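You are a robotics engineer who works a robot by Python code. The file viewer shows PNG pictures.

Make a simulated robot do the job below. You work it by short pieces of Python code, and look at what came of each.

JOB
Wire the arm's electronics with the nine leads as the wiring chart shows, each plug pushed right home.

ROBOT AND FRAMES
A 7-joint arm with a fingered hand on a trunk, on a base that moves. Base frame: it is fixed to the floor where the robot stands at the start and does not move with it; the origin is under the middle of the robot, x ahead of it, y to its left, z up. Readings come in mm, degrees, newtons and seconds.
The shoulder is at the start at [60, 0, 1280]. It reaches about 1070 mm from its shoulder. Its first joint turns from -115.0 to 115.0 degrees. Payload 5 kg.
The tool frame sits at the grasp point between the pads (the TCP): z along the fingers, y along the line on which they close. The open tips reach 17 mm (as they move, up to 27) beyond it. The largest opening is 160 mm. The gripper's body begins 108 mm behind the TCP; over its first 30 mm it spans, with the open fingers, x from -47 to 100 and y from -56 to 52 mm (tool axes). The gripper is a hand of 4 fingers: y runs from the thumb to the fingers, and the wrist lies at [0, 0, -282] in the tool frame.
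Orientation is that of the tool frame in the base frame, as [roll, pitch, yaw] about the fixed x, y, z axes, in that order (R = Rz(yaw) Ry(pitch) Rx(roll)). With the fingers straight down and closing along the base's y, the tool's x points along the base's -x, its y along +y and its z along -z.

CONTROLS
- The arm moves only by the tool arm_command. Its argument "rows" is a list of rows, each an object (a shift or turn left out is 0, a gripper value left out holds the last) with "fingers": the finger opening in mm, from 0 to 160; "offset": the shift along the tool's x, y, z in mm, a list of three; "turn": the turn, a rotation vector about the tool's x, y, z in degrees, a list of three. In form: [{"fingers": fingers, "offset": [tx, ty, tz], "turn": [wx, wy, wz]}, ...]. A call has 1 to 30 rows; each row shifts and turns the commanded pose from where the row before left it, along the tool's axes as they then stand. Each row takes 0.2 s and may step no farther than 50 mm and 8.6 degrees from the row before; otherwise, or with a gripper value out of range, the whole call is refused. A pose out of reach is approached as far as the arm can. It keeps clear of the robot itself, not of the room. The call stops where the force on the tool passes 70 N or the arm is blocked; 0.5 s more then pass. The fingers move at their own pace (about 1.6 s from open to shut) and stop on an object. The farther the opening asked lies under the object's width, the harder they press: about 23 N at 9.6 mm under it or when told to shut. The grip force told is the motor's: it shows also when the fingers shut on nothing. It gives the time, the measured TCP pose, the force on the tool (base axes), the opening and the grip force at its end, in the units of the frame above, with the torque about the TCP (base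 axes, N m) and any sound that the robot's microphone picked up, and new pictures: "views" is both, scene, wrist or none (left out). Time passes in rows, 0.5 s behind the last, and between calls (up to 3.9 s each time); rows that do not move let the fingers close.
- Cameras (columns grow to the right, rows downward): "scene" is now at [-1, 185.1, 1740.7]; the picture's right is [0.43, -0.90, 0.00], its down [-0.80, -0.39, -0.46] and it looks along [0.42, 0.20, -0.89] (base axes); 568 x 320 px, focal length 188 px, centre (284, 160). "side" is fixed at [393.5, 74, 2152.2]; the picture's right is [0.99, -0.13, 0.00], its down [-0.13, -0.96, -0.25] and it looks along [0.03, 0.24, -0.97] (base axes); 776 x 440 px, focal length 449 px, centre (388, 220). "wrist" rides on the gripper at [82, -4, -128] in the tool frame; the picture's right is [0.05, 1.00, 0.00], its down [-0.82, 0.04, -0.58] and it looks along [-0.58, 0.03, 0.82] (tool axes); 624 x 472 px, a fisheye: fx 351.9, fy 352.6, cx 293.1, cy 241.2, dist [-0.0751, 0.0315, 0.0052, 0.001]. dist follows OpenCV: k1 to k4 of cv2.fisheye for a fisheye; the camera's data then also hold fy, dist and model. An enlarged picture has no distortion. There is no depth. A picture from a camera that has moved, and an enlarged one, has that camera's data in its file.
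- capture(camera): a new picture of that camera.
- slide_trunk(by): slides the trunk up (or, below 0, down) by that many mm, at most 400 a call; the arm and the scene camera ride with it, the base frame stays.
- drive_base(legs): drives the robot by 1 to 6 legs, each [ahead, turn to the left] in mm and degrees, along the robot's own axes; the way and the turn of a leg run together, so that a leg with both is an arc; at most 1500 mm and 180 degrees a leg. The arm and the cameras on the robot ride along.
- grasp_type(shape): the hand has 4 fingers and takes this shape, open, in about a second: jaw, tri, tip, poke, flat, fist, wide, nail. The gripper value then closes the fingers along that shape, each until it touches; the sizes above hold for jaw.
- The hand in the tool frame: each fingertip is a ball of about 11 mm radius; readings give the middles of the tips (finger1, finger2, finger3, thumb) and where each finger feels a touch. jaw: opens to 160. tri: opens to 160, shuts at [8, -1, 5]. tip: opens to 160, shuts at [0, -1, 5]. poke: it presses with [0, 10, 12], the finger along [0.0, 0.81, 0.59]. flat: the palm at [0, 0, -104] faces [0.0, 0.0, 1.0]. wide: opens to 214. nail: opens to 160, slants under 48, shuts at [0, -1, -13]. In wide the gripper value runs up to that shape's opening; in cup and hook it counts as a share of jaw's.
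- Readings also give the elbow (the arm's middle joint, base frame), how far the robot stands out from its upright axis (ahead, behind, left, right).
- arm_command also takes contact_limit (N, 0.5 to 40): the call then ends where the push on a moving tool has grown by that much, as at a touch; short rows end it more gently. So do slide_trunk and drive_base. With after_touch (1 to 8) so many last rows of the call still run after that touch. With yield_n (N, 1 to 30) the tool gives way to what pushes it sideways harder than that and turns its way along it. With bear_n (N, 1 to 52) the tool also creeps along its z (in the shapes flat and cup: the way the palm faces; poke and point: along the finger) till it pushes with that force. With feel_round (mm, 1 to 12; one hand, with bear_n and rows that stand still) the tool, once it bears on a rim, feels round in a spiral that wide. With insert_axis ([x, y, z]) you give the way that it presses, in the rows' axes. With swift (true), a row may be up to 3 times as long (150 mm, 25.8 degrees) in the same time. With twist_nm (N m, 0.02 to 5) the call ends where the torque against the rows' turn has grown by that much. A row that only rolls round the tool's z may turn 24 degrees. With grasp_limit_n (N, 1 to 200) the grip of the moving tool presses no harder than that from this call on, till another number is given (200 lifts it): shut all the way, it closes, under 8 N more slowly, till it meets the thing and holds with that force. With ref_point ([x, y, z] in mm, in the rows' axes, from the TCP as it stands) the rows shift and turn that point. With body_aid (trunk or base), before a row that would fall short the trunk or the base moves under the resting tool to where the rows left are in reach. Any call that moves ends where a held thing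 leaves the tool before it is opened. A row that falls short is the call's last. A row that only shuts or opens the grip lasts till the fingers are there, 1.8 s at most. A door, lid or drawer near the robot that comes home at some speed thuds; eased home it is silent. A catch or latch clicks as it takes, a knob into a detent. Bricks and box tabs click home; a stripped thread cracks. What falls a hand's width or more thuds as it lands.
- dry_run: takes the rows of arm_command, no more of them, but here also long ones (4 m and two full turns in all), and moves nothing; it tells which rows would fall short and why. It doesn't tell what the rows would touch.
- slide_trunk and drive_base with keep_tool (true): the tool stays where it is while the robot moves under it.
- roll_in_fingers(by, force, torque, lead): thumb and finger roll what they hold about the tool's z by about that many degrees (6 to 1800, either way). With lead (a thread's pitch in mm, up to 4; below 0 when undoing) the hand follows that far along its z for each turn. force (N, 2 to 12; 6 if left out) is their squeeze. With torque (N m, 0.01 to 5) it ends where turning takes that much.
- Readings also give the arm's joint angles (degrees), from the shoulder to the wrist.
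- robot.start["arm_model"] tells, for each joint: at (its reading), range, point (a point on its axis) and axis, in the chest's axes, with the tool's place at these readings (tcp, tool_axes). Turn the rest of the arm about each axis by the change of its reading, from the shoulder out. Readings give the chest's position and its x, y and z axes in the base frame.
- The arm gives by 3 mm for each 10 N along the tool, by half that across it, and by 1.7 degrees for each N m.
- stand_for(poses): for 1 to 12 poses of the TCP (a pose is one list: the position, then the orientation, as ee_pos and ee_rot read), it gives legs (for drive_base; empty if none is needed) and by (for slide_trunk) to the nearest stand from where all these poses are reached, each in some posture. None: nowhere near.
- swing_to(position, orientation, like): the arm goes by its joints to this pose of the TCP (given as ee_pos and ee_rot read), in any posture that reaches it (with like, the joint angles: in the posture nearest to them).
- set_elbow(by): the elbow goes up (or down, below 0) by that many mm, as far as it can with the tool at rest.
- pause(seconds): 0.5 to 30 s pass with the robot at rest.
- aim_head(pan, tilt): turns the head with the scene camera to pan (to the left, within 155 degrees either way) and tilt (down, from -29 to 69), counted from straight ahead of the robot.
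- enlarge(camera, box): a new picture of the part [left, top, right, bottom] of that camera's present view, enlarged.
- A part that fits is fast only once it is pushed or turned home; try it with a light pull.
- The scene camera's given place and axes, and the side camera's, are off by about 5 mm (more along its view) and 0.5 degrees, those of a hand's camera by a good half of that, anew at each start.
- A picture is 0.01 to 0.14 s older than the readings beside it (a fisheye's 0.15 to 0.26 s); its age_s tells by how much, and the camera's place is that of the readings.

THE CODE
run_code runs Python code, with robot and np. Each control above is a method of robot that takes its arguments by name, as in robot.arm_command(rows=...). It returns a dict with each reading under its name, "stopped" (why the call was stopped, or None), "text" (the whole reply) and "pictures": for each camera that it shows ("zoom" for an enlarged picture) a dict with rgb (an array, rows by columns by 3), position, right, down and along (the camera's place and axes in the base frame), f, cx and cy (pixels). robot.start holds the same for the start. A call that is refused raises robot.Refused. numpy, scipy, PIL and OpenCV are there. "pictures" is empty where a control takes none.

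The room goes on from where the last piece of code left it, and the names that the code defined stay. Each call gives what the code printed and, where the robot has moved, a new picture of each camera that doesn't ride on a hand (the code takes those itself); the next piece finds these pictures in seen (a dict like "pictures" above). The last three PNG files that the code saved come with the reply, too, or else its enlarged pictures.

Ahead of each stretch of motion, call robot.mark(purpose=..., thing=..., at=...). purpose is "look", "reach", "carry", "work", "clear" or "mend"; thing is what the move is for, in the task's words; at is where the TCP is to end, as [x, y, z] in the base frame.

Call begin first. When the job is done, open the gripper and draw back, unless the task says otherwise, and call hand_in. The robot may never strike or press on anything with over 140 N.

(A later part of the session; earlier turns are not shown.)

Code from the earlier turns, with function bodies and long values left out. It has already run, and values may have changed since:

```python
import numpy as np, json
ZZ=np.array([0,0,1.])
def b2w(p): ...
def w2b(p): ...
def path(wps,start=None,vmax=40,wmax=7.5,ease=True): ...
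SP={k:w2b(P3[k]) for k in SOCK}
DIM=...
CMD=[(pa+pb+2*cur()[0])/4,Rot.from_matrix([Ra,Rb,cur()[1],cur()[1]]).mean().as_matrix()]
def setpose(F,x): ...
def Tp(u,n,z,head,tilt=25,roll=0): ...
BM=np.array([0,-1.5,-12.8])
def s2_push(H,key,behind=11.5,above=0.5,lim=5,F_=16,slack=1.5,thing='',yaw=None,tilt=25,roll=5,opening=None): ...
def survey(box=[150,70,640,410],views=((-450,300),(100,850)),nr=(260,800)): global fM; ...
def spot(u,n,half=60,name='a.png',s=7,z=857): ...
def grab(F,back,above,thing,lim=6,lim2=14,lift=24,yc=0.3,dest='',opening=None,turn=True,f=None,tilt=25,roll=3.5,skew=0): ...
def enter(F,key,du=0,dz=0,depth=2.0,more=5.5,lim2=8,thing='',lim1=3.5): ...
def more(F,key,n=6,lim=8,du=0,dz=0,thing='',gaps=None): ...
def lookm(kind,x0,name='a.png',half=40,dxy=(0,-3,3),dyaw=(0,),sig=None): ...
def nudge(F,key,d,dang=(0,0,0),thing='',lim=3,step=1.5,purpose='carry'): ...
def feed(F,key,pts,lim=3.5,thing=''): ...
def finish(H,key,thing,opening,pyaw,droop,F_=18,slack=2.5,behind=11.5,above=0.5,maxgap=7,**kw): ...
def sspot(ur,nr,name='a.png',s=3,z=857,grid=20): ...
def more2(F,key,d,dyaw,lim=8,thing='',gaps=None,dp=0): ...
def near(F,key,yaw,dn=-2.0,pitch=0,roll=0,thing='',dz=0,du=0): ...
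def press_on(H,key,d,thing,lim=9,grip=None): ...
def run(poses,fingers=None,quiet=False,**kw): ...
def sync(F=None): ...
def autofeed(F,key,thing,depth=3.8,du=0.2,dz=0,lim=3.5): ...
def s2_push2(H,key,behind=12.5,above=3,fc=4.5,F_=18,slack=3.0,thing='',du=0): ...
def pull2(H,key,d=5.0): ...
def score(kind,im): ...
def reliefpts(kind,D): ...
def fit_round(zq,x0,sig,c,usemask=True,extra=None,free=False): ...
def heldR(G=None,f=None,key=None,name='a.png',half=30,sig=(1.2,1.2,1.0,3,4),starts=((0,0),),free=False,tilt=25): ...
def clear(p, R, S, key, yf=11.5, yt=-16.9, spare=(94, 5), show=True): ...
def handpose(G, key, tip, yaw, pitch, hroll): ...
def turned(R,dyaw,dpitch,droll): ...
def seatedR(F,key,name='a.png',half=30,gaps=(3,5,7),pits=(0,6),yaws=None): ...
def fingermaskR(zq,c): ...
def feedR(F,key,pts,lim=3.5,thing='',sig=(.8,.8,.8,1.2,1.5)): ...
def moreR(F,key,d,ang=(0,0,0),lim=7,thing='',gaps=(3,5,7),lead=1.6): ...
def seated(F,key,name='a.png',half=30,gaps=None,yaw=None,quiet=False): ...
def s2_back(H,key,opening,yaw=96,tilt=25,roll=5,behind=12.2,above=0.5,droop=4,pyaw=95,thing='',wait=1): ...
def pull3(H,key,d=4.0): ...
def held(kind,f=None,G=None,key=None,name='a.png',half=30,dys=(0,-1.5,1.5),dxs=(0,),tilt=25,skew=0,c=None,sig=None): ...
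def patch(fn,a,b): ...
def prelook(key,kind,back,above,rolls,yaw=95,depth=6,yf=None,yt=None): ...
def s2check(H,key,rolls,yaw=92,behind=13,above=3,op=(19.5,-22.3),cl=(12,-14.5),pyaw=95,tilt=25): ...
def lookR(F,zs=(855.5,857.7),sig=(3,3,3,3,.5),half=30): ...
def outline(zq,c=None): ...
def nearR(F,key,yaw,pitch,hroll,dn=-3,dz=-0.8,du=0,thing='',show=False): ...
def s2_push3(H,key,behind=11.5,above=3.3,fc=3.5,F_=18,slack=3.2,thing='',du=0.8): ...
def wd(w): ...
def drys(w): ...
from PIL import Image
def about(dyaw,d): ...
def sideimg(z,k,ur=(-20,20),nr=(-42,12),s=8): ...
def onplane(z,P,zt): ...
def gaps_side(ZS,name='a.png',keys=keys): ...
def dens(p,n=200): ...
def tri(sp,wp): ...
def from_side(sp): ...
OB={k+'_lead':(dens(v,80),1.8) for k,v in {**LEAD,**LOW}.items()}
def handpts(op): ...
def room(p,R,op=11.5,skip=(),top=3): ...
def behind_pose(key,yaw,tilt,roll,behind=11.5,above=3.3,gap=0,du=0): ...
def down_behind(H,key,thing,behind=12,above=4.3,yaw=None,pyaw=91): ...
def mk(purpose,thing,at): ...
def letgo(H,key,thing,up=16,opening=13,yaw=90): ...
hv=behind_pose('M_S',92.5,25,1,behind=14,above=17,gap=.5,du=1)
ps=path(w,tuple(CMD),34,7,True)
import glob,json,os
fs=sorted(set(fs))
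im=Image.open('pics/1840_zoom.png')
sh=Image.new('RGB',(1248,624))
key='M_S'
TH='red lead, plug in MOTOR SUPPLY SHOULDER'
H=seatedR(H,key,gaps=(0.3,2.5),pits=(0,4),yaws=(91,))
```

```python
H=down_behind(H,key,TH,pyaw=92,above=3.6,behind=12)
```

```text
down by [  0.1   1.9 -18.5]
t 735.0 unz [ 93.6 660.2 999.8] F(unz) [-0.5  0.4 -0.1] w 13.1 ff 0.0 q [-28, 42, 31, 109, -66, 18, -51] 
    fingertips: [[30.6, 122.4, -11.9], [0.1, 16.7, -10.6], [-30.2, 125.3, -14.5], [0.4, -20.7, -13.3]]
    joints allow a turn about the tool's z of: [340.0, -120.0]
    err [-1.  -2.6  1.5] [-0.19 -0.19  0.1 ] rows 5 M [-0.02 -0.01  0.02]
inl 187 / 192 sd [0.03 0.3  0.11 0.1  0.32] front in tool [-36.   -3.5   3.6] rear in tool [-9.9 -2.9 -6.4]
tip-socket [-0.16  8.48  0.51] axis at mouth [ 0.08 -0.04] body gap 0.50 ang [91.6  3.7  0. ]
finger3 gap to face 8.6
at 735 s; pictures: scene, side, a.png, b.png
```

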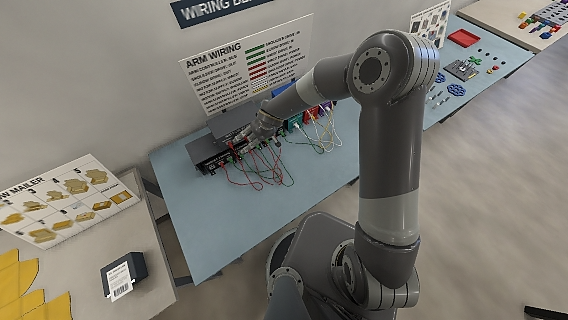

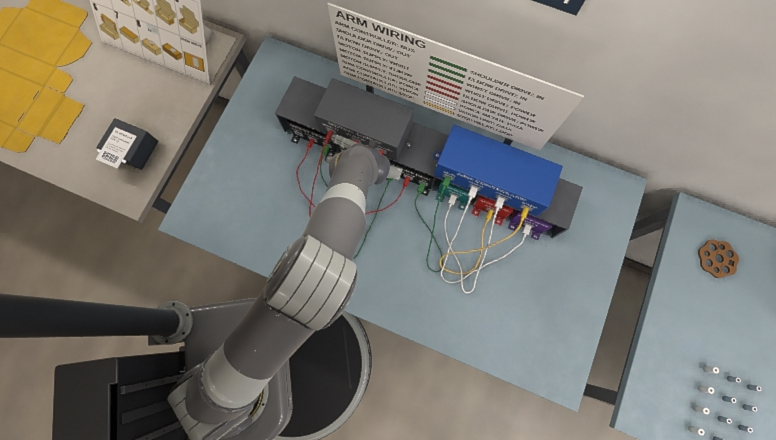

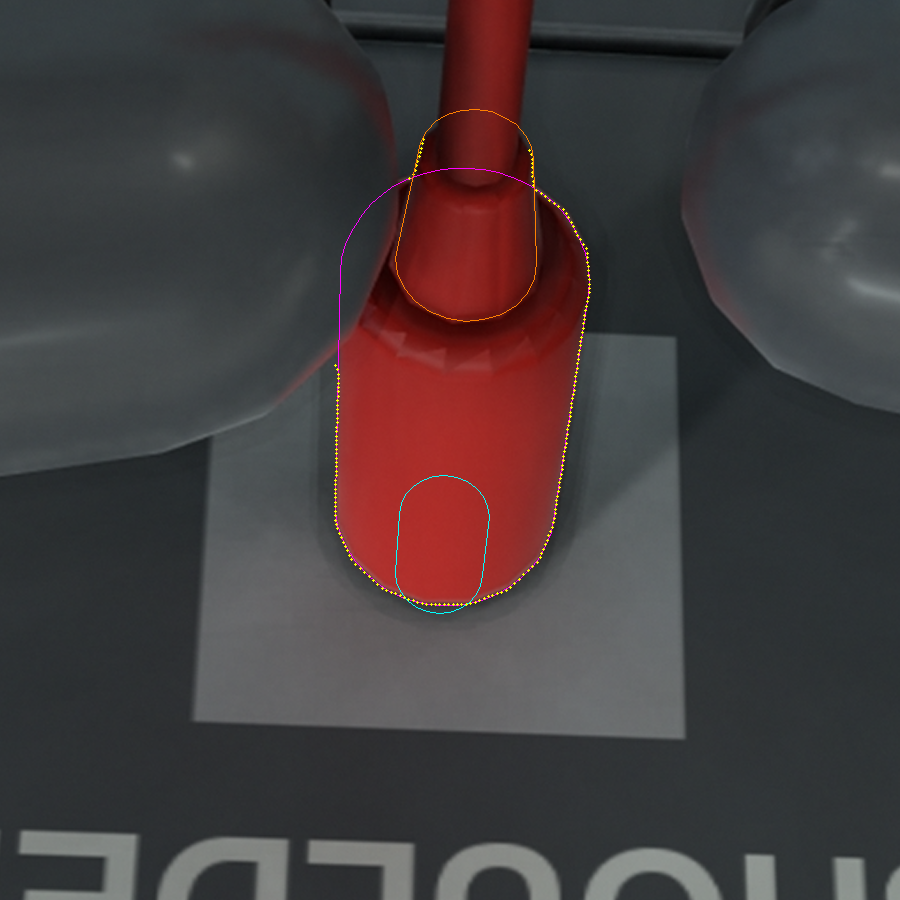

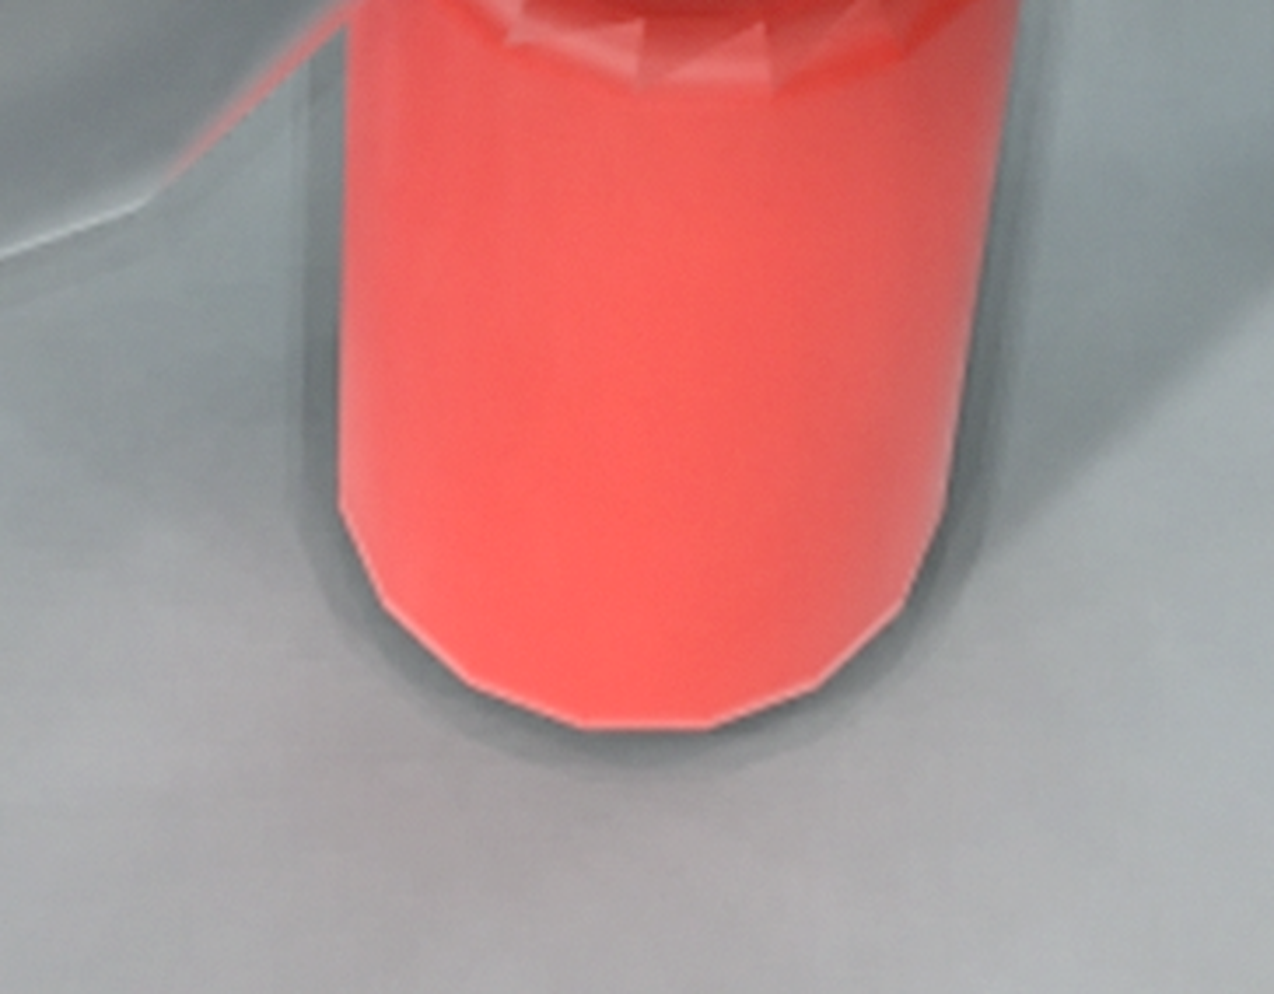

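```python
OPEN=13
H=s2_push3(H,key,thing=TH,du=0.6,F_=21,slack=4.0,above=2.6); print(H['snap'])
```

```text
shift [1.1 0.2 0.2] straighten [-0.3  0.   2.8] gap 0.5
closed 3.3 0.1 [[30.0, 118.9, -9.7], [0.1, 10.3, -13.4], [-30.2, 121.7, -11.8], [-0.1, -14.6, -14.5]] [None, None, None, [-2.7, -3.7, -8.4]]
t 737.9 unz [  95.2  664.2 1002.2] F(unz) [  2.3 -13.1  -2.2] w 4.6 ff 0.0 q [-27, 43, 32, 108, -65, 20, -53] 
    fingertips: [[29.0, 123.7, -13.2], [0.5, 12.4, -11.2], [-30.9, 124.9, -14.7], [-0.1, -14.6, -14.5]]
    touch: [-, -, -, [-6.9, -6.1, -2.9]]
    joints allow a turn about the tool's z of: [340.0, -120.0]
    err [ 0.3 -9.  -0.1] [-0.5  -0.02 -0.11] rows 7 M [ 0.11  0.02 -0.1 ]
inl 97 / 98 sd [0.06 0.53 0.15 1.11 4.38] front in tool [-33.1  -1.2   5.2] rear in tool [-7.3  0.3 -5.5]
tip-socket [0.05 9.85 0.43] axis at mouth [-0.04  0.05] body gap -0.86 ang [89.5  2.2  0. ]
finger3 gap to face 4.0
False
at 738 s; pictures: scene, side, a.png, b.png
```

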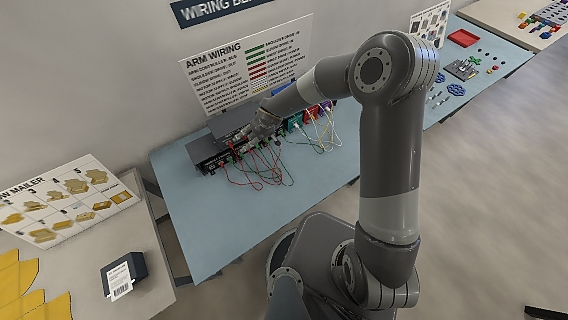

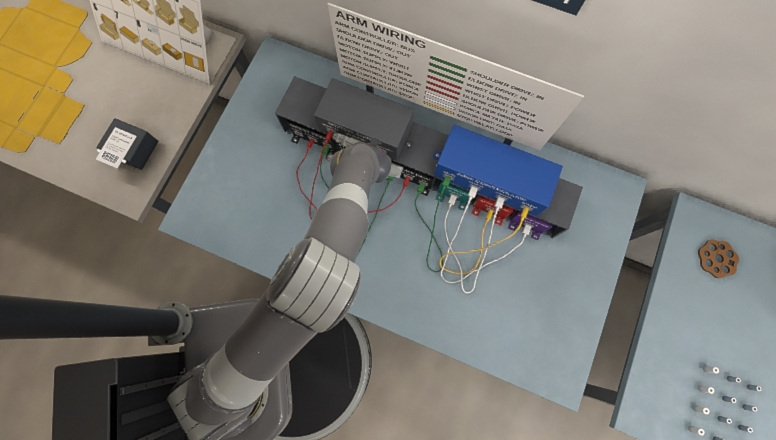

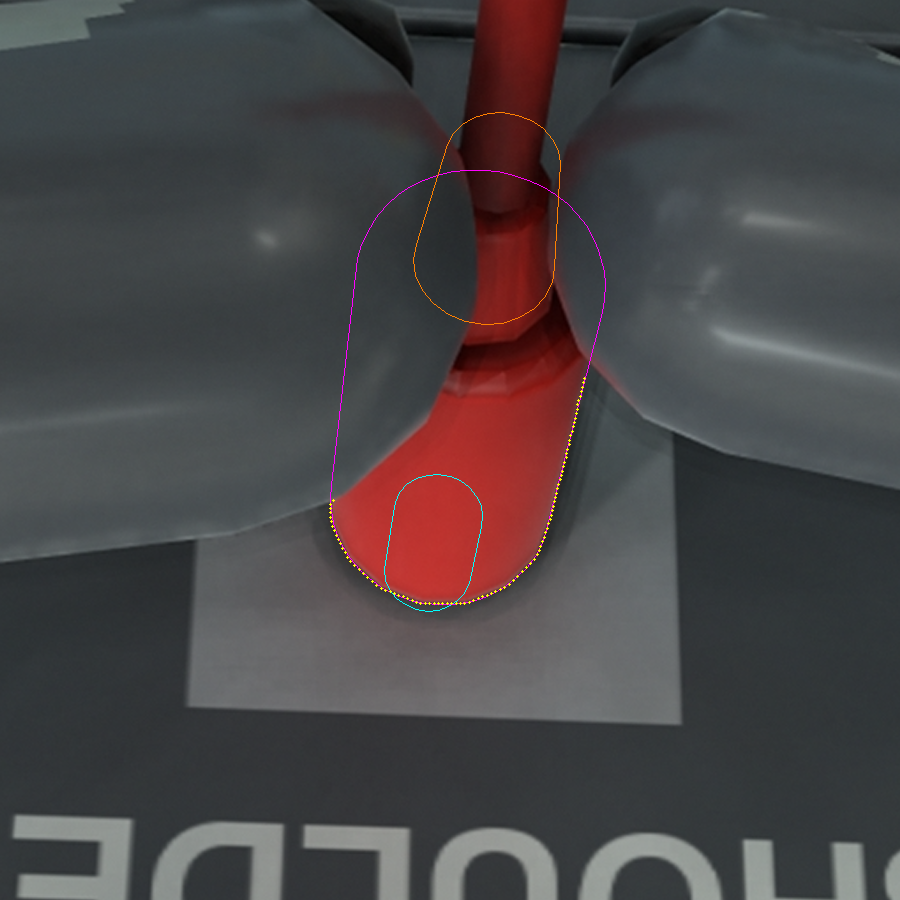

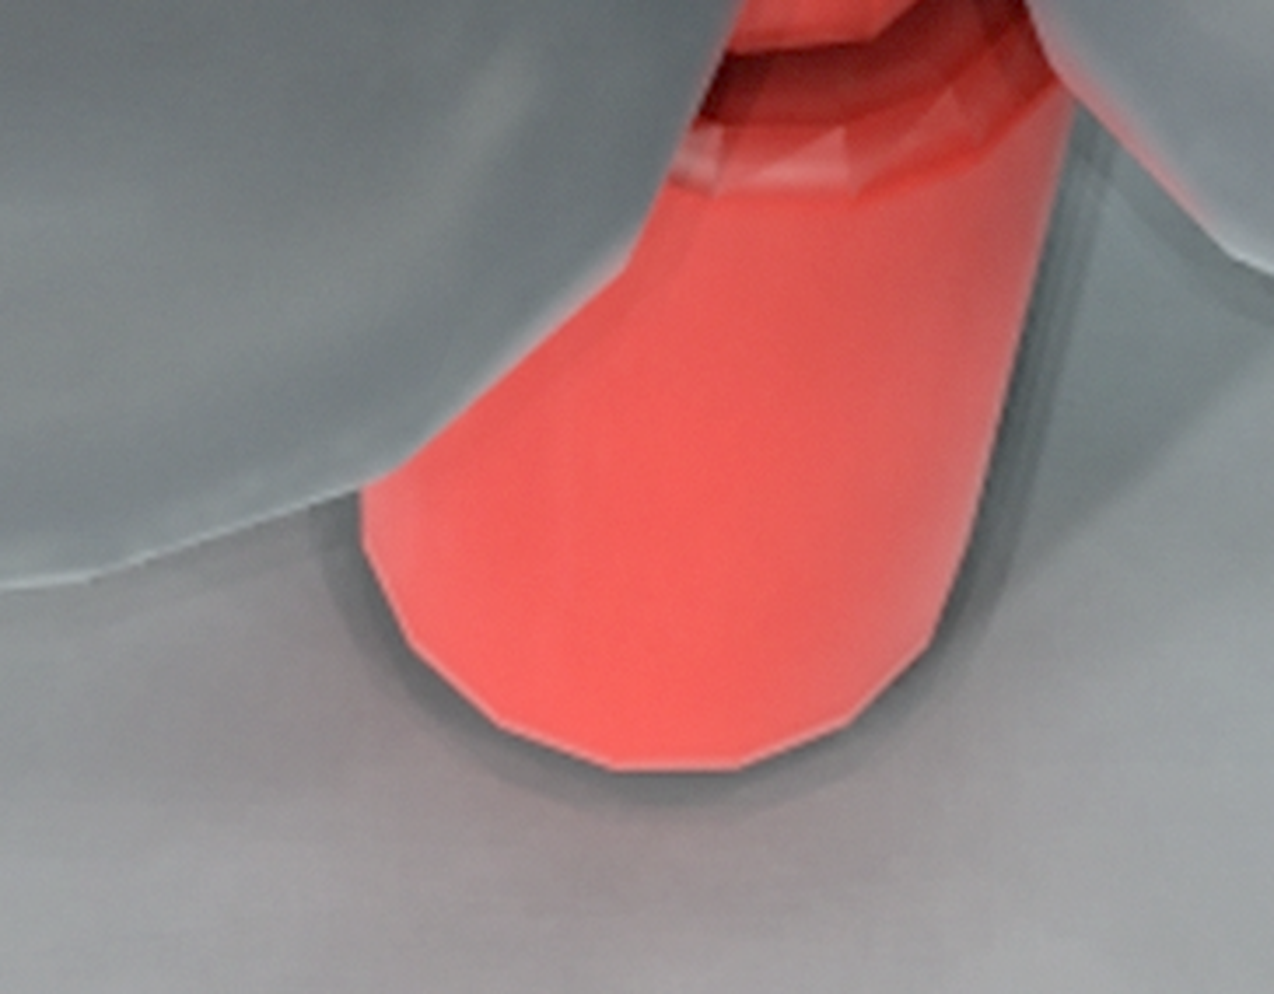

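```python
H=letgo(H,key,TH,up=18)
from scipy.spatial import cKDTree
rel_=['M_S','M_E','BUS','FORCE','S_PWR','S_OUT','E_IN','V_DATA','S_IN']
PP=np.concatenate([np.c_[P,np.full(len(P),r)] for k,(P,r) in OB.items() if k.replace('_lead','').replace('_sleeve','') in rel_])
trees=[(cKDTree(PP[PP[:,3]==r,:3]),r) for r in np.unique(PP[:,3])]; S13=handpts(13)
def clr(p,R):
    Q=w2b(p+S13[:,:3]@R.T); d=min((t.query(Q)[0]-S13[:,3]-r).min() for t,r in trees)
    return min(d,(Q[:,2]-S13[:,3]).min()-851.2,(697-Q[:,1]-S13[:,3]).min())
sync(H); start=tuple(CMD)
hv=behind_pose('S_IN',97,30,3,behind=15,above=17,gap=.8,du=-3); print('hover',w2b(hv[0]).round(1),room(*hv,op=13))
def cost(x):
    w=[Tp(*x[i*6:i*6+6]) for i in range(3)]+[hv]; ps=path(w,start,12,3,False); c=np.array([clr(*q) for q in ps]); n=len(ps)
    need=np.minimum(11,np.minimum(4+3*np.arange(n),2.5+1.5*np.arange(n)[::-1]))
    return (np.clip(need-c,0,None)**2).sum()*.1+n*.25+sum(max(0,abs(x[i*6+5])-14)+max(0,abs(x[i*6+4]-28)-12) for i in range(3))
import time; t0=time.time(); rng=np.random.default_rng(1); res=[]
for x0 in ([185,625,1035,85,27,-8, 228,620,975,75,30,-12, 205,640,925,90,30,-3],[185,620,1035,108,27,-5, 222,615,975,115,30,-10, 208,640,925,100,30,-3]):
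    m=np.array(x0,float); sd=np.tile([12,12,10,8,3,4.],3); best=(cost(m),m.copy())
    for it in range(22):
        X=m+rng.normal(size=(24,18))*sd; cs_=np.array([cost(x) for x in X]); o=cs_.argsort()[:6]
        if cs_[o[0]]<best[0]: best=(cs_[o[0]],X[o[0]].copy())
        sd=.75*sd+.25*np.sqrt(((X[o]-m)**2).mean(0)); m=X[o].mean(0)
        if time.time()-t0>25*(len(res)+1): break
    res.append(best); print(round(best[0],1),best[1].reshape(3,6).round(0),it,time.time()-t0)
```

```text
t 739.5 unz [  95.4  661.5 1020.1] F(unz) [ 0.4 -0.9 -0.5] w 13.8 ff 0.0 q [-25, 41, 35, 110, -63, 21, -56] 
    fingertips: [[29.0, 123.7, -13.2], [0.4, 17.3, -12.5], [-30.9, 124.9, -14.7], [-0.3, -20.3, -14.3]]
    joints allow a turn about the tool's z of: [340.0, -120.0]
    err [ 0.2 -2.1  0.5] [-0.09 -0.19  0.2 ] rows 6 M [0.01 0.01 0.  ]
inl 155 / 188 sd [0.05 0.29 0.13 0.11 0.33] front in tool [-30.1  -2.8  24.5] rear in tool [-4.4 -1.9 13.5]
tip-socket [-0.03  9.11  0.41] axis at mouth [0.1  0.14] body gap -0.11 ang [90.8  1.7  0. ]
finger3 gap to face 10.8
hover [221.2 660.2 892.6] [('BUS_lead', 0.4), ('S_IN', 8.0), ('S_IN_sleeve', 8.3)]
8.0 [[ 168.  634. 1029.  103.   28.    3.]
 [ 252.  594.  984.   88.   28.  -14.]
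 [ 209.  611.  914.   88.   32.  -13.]] 21 11.336819410324097
61.4 [[ 189.  646. 1023.  107.   29.   -8.]
 [ 189.  589.  975.  137.   32.    8.]
 [ 206.  655.  905.  110.   29.   -7.]] 21 23.969226598739624
at 740 s; pictures: scene, side, a.png
```

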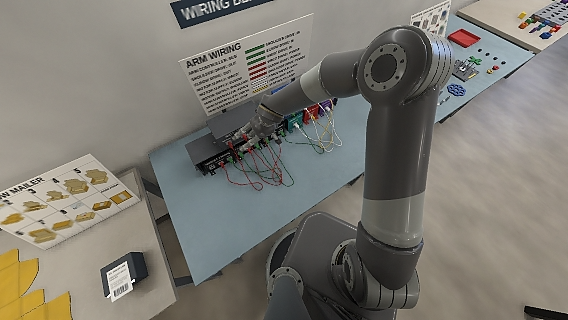

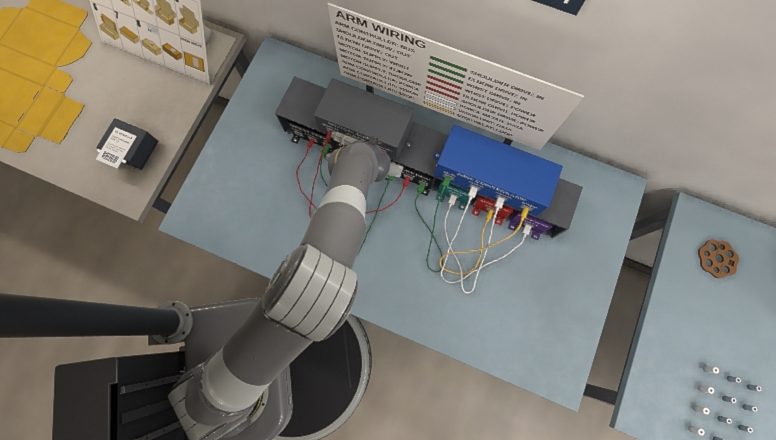

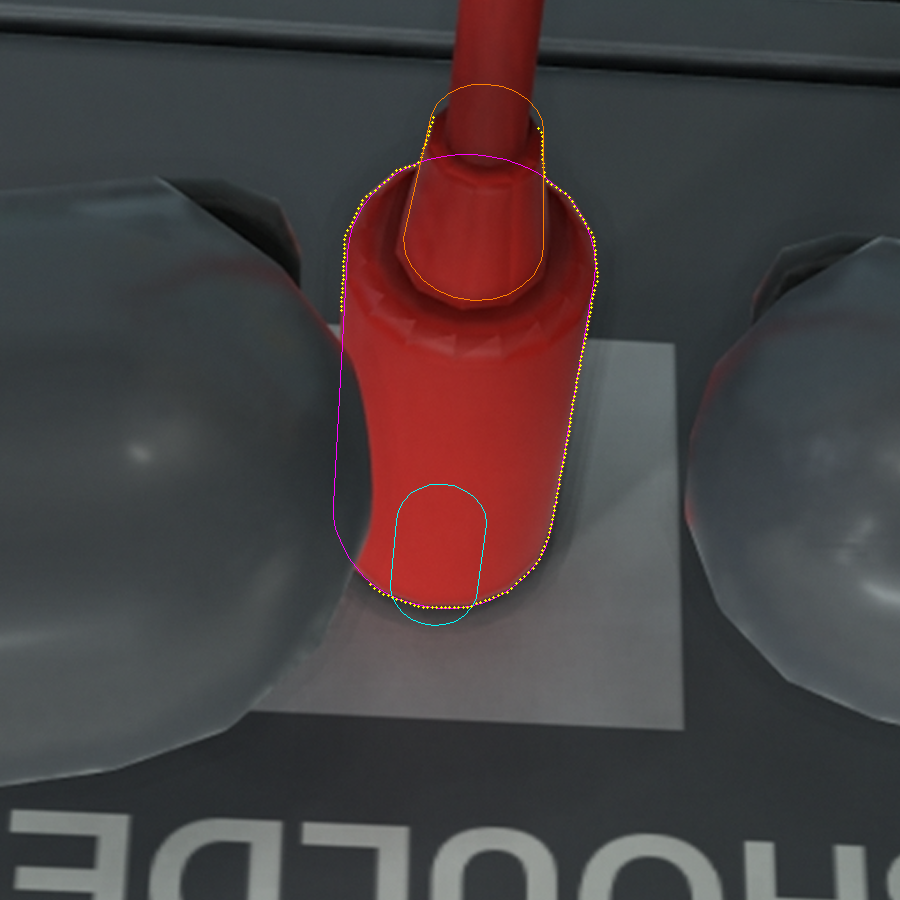

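```python
w=[Tp(175,628,1030,91,27,-5),Tp(250,594,984,88,28,-14),Tp(210,611,916,89,31,-12),hv]
for p,R in path(w,start,12,3,False): print(w2b(p).round(0),room(p,R,op=13))
print(drys(w)); ps=path(w,start,24,5,True); print(len(ps))
```

```text
[ 106.  657. 1024.] [('M_S_sleeve', 12.3), ('M_S_lead', 13.7), ('face', 13.8)]
[ 116.  653. 1026.] [('M_S_sleeve', 16.1), ('M_S_lead', 16.7), ('face', 17.8)]
[ 127.  648. 1028.] [('M_S_lead', 21.1), ('M_S_sleeve', 21.5), ('face', 21.8)]
[ 138.  644. 1029.] [('M_E_lead', 19.0), ('M_S_lead', 24.7), ('M_E', 25.3)]
[ 148.  639. 1030.] [('M_E_lead', 18.3), ('M_E', 24.9), ('M_E_sleeve', 25.2)]
[ 159.  635. 1030.] [('M_E_lead', 20.7), ('M_E_sleeve', 26.6), ('M_E', 27.2)]
[ 170.  630. 1030.] [('M_E_lead', 25.7), ('M_E_sleeve', 30.8), ('M_E', 31.9)]
[ 180.  626. 1030.] [('M_E_lead', 32.1), ('M_E_sleeve', 36.6), ('M_E', 38.0)]
[ 191.  621. 1028.] [('M_S_lead', 30.6), ('M_S_sleeve', 34.6), ('M_S', 37.0)]
[ 201.  616. 1025.] [('M_S_lead', 23.3), ('M_S_sleeve', 27.9), ('M_S', 31.9)]
[ 211.  612. 1020.] [('M_S_lead', 17.3), ('M_S_sleeve', 23.5), ('M_S', 29.1)]
[ 220.  608. 1016.] [('M_S_lead', 9.9), ('M_S_sleeve', 22.5), ('M_S', 29.1)]
[ 230.  603. 1010.] [('M_S_lead', 5.3), ('M_S_sleeve', 25.3), ('M_S', 32.1)]
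[ 238.  599. 1003.] [('M_S_lead', 5.6), ('M_S_sleeve', 31.1), ('BUS_lead', 33.9)]
[246. 596. 995.] [('M_S_lead', 10.9), ('BUS_lead', 27.8), ('M_S_sleeve', 39.1)]
[250. 594. 985.] [('M_S_lead', 17.8), ('BUS_lead', 20.9), ('M_S_sleeve', 47.5)]
[247. 595. 974.] [('BUS_lead', 14.4), ('M_S_lead', 17.0), ('M_S_sleeve', 51.7)]
[241. 596. 964.] [('BUS_lead', 10.5), ('M_S_lead', 14.8), ('M_S_sleeve', 53.7)]
[234. 598. 954.] [('BUS_lead', 11.2), ('M_S_lead', 13.3), ('S_PWR_lead', 54.5)]
[227. 600. 945.] [('M_S_lead', 11.8), ('BUS_lead', 12.7), ('S_PWR_lead', 48.3)]
[221. 603. 936.] [('M_S_lead', 10.6), ('BUS_lead', 13.6), ('S_PWR_lead', 43.6)]
[214. 606. 927.] [('M_S_lead', 10.0), ('BUS_lead', 13.8), ('table', 35.8)]
[210. 610. 917.] [('M_S_lead', 11.5), ('BUS_lead', 13.0), ('E_IN_lead', 26.2)]
[210. 615. 911.] [('BUS_lead', 9.5), ('M_S_lead', 14.3), ('E_IN_lead', 24.2)]
[211. 622. 906.] [('BUS_lead', 9.9), ('M_S_lead', 17.7), ('E_IN_lead', 22.9)]
[212. 630. 901.] [('BUS_lead', 11.2), ('E_IN_lead', 22.0), ('M_S_lead', 22.2)]
[214. 639. 897.] [('BUS_lead', 9.7), ('S_IN_lead', 17.4), ('S_PWR_lead', 17.9)]
[217. 650. 894.] [('BUS_lead', 6.5), ('S_IN_lead', 12.1), ('S_IN_sleeve', 13.0)]
[221. 660. 893.] [('BUS_lead', 0.4), ('S_IN', 8.0), ('S_IN_sleeve', 8.3)]
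every row is in reach
16
at 740 s; pictures: scene, side
```

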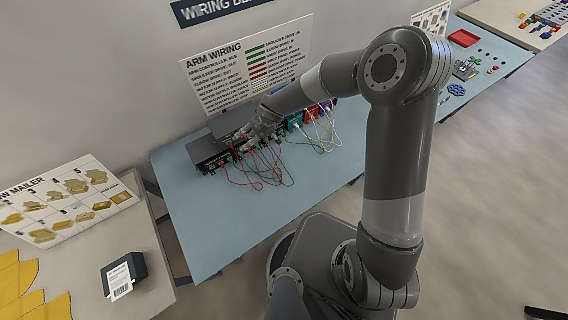

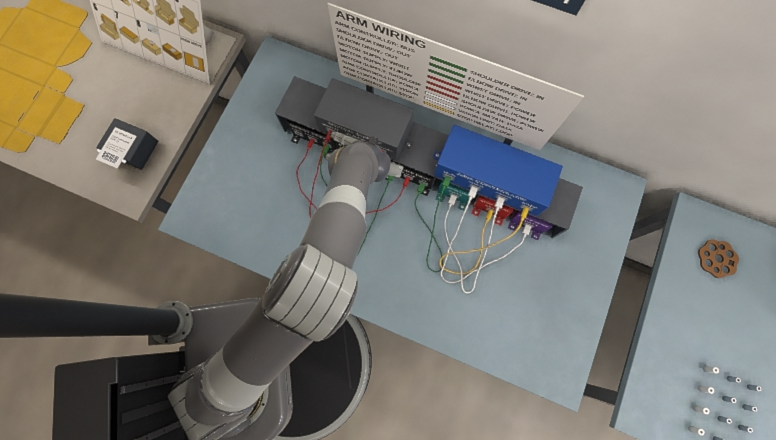

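```python
key='S_IN'; TH='green lead, plug in SHOULDER DRIVE IN'
w=[Tp(190,622,1036,91,27,-5),Tp(253,594,987,88,28,-14),Tp(210,611,916,89,31,-12),hv]; WIN=w
print(min(clr(*q) for q in path(w,start,10,3,False)[:-3]))
ps=path(w,start,22,5,True); mk('mend',TH,hv[0]); r=run(ps+[ps[-1]]*2)
FG=dict(kind='G',D=DIM['G'],held=False); setpose(FG,np.r_[SP[key],90,0,0.])
H=seated(FG,key,gaps=(0.3,1.5),yaw=90)
```

```text
8.721841761698585
t 743.8 unz [220.8 660.4 895. ] F(unz) [-1.1  0.6  0.5] w 13.8 ff 0.1 q [-17, 57, 25, 103, -135, 0, 7] 
    mean force: [0.1, -0.12, 0.02]
    fingertips: [[29.0, 123.7, -13.2], [0.4, 17.3, -12.5], [-30.9, 124.9, -14.7], [0.2, -19.2, -14.4]]
    joints allow a turn about the tool's z of: [360.0, -210.0]
    err [-0.4  0.2  2.4] [ 0.36 -0.11  0.07] rows 20 M [ 0.01 -0.    0.  ]
inliers 42 front in tool [-24.9 -13.   21.9] rear in tool [-0.6 -9.3  8.4]
tip-socket [ 0.   10.59  0.17] axis at mouth [-0.1   0.02] body gap 1.40 ang [89.5  0.8 -0.4]
finger3 gap to face 20.5
at 744 s; pictures: scene, side, a.png
```

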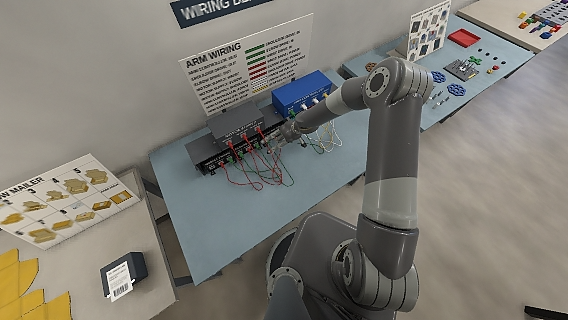

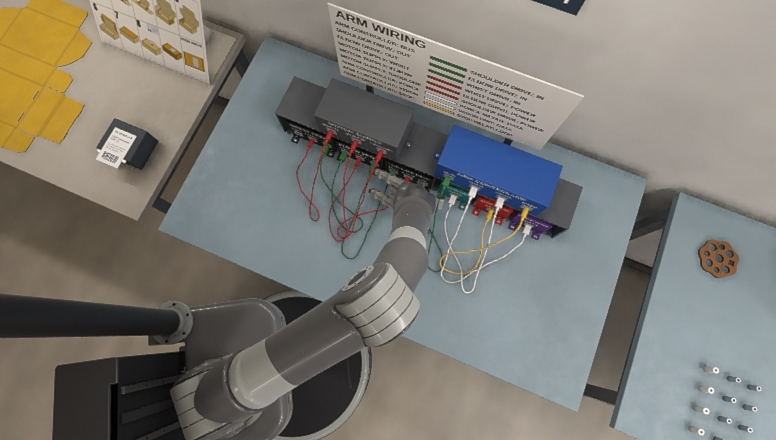

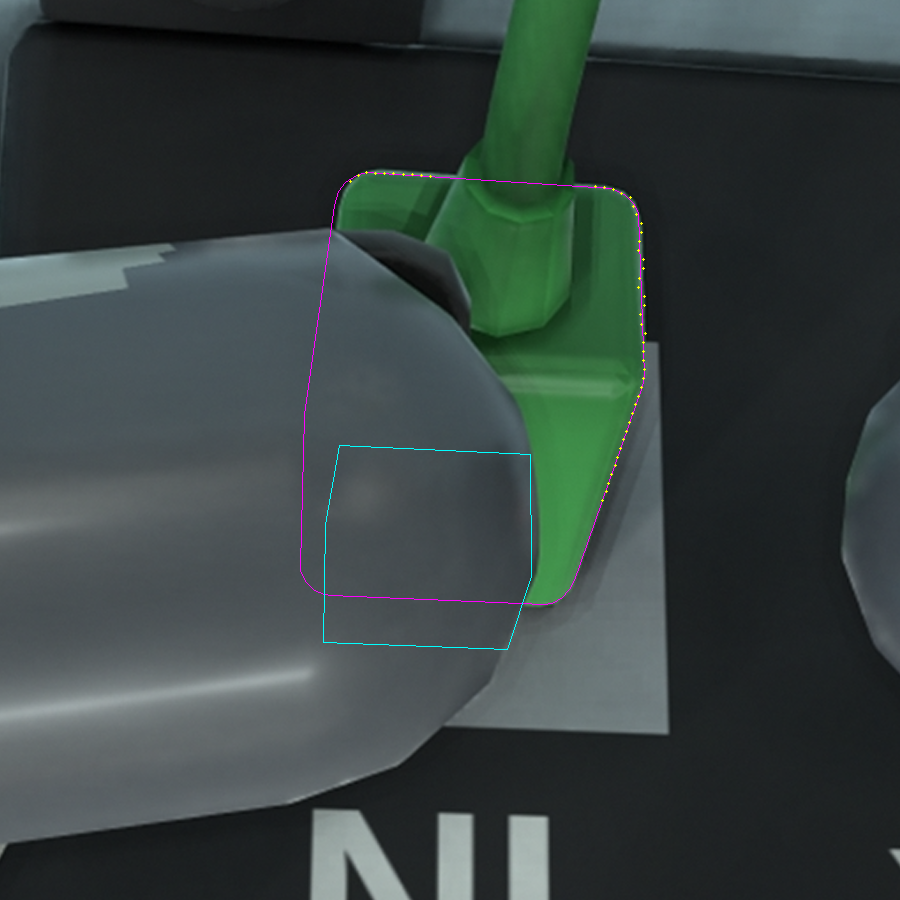

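```python
p,R=H['tcp']; b=H['P']-H['R'][:,0]*(28+14); sh=b+ZZ*4.5-R@BM-p
print(drys([(CMD[0]+sh,CMD[1]),(CMD[0]+sh+b2w([0,13,0]),CMD[1])]))
H=down_behind(H,key,TH,pyaw=89.5,above=4.5,behind=14)
print(room(H['tcp'][0]-b2w(H['S']-SP[key]),H['tcp'][1],op=13.8,skip=(key,),top=5))
```

```text
every row is in reach
down by [  5.3  -2.  -14.1]
t 745.2 unz [224.2 658.7 877.6] F(unz) [-0.1 -0.3  0.2] w 13.8 ff 0.0 q [-16, 59, 26, 102, -137, 2, 5] 
    fingertips: [[29.0, 123.7, -13.2], [0.4, 17.3, -12.5], [-30.9, 124.9, -14.7], [0.2, -19.2, -14.4]]
    joints allow a turn about the tool's z of: [260.0, -200.0]
    err [-2.3  0.5 -0.9] [ 0.36 -0.11  0.07] rows 5 M [-0.01  0.01  0.  ]
inliers 76 front in tool [-36.   -7.1  10.3] rear in tool [-11.5  -3.3  -2.9]
tip-socket [-0.09 10.84  0.28] axis at mouth [-0.19 -0.02] body gap 1.15 ang [89.5  1.6 -0.2]
finger3 gap to face 23.4
[('S_PWR_lead', -0.9), ('BUS_lead', -0.2), ('S_PWR_sleeve', 4.2), ('S_PWR', 10.2), ('S_OUT_lead', 13.9)]
at 745 s; pictures: scene, side, a.png, b.png
```

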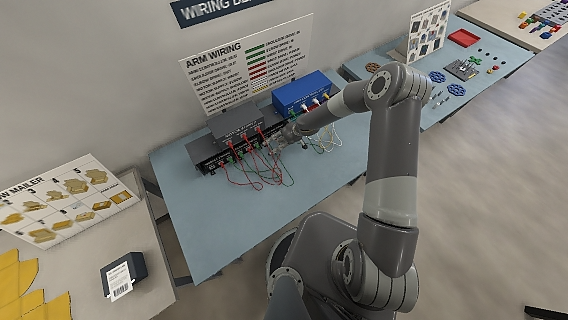

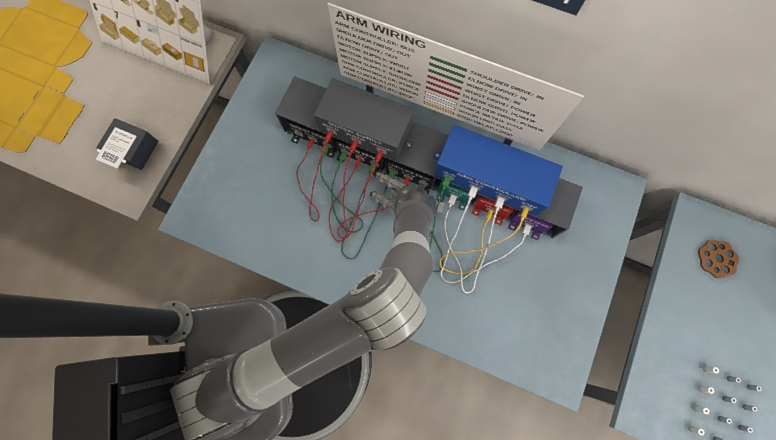

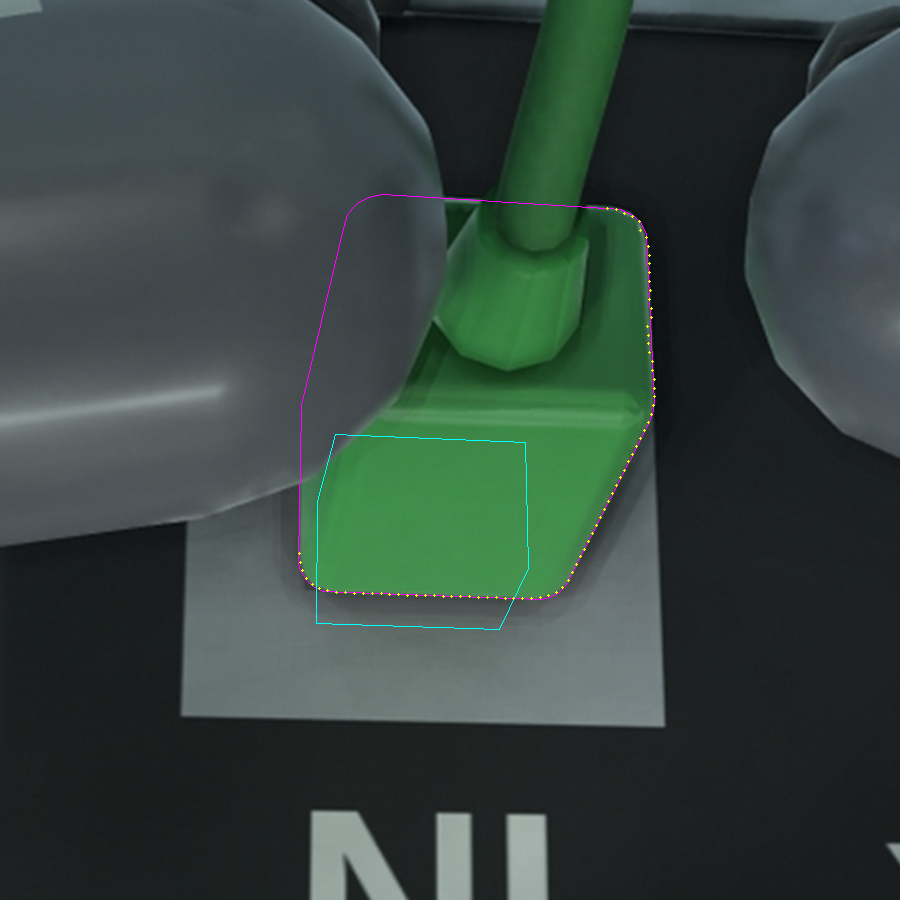

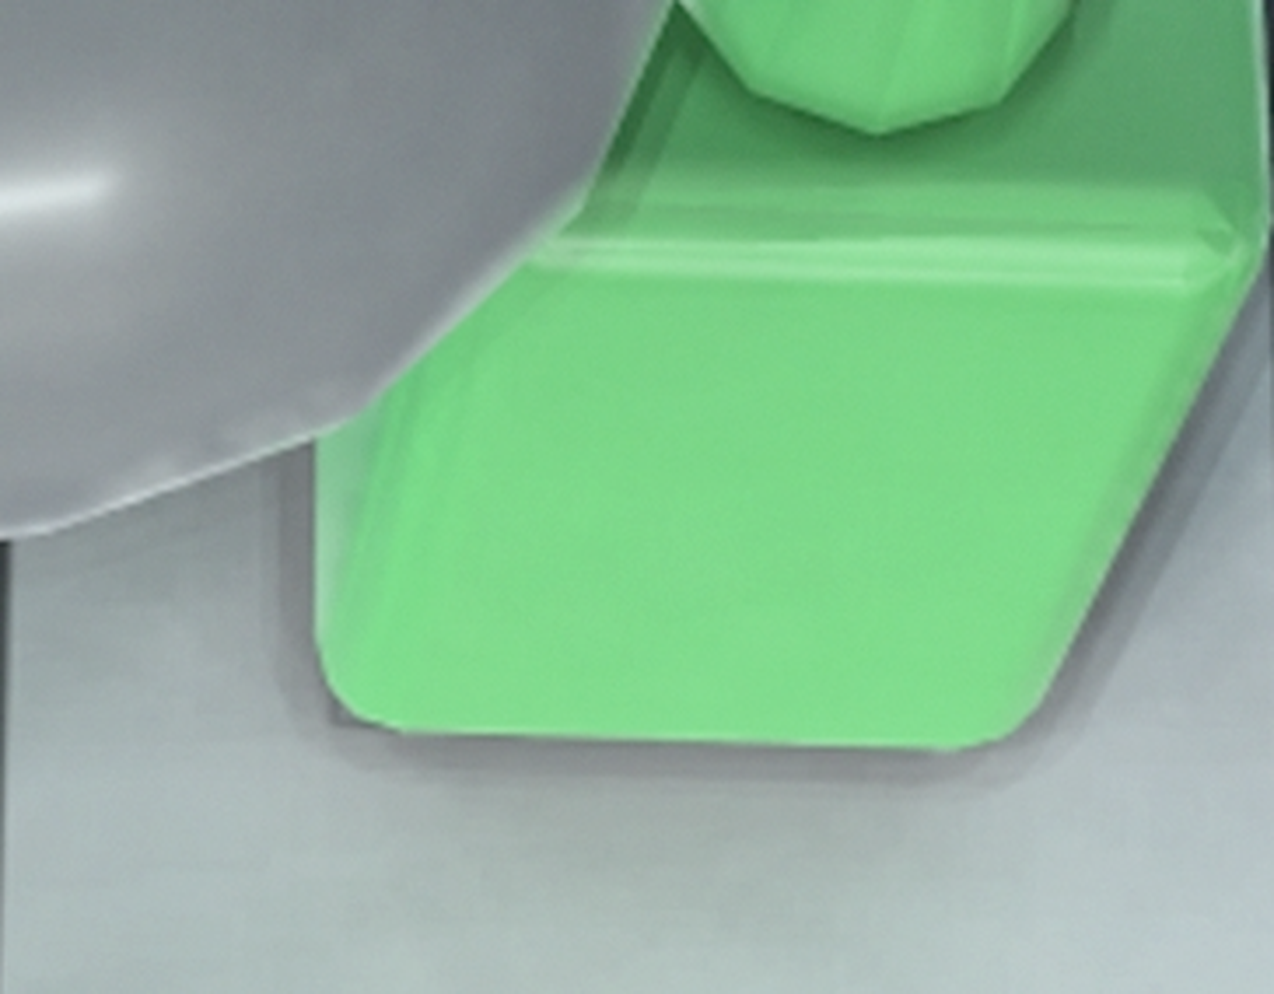

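```python
BM0=BM.copy(); BM=BM0+[0,1.2,0]; OPEN=13
H=s2_push3(H,key,thing=TH,du=0.0,F_=20,slack=5.0,above=4.8,behind=13.3); print(H['snap']); BM=BM0
```

```text
shift [0.9 1.9 1.5] straighten [0.9 0.  1.4] gap 1.2
closed 3.4 0.1 [[29.6, 119.3, -9.1], [-0.2, 12.2, -12.2], [-30.9, 124.9, -14.7], [-0.2, -14.7, -14.2]] None
t 748.9 unz [228.2 664.2 882.3] F(unz) [  2.1 -16.8  -1.7] w 4.0 ff 0.0 q [-18, 59, 24, 101, -135, 0, 6] 
    fingertips: [[29.9, 123.8, -14.7], [-0.4, 12.9, -11.1], [-30.9, 124.9, -14.7], [0.1, -13.7, -15.5]]
    touch: [-, -, -, [-7.1, -8.2, -2.4]]
    joints allow a turn about the tool's z of: [190.0, -210.0]
    err [ 1.4 -7.8 -0.1] [ 0.16 -0.13 -0.23] rows 9 M [ 0.1   0.04 -0.16]
inliers 27 front in tool [-30.4  -2.3  11.2] rear in tool [-6.7  1.3 -3.3]
tip-socket [-0.06 12.43 -0.24] axis at mouth [-0.17  0.11] body gap -0.44 ang [89.5 -1.6 -1.2]
finger3 gap to face 16.0
False
at 749 s; pictures: scene, side, a.png, b.png
```

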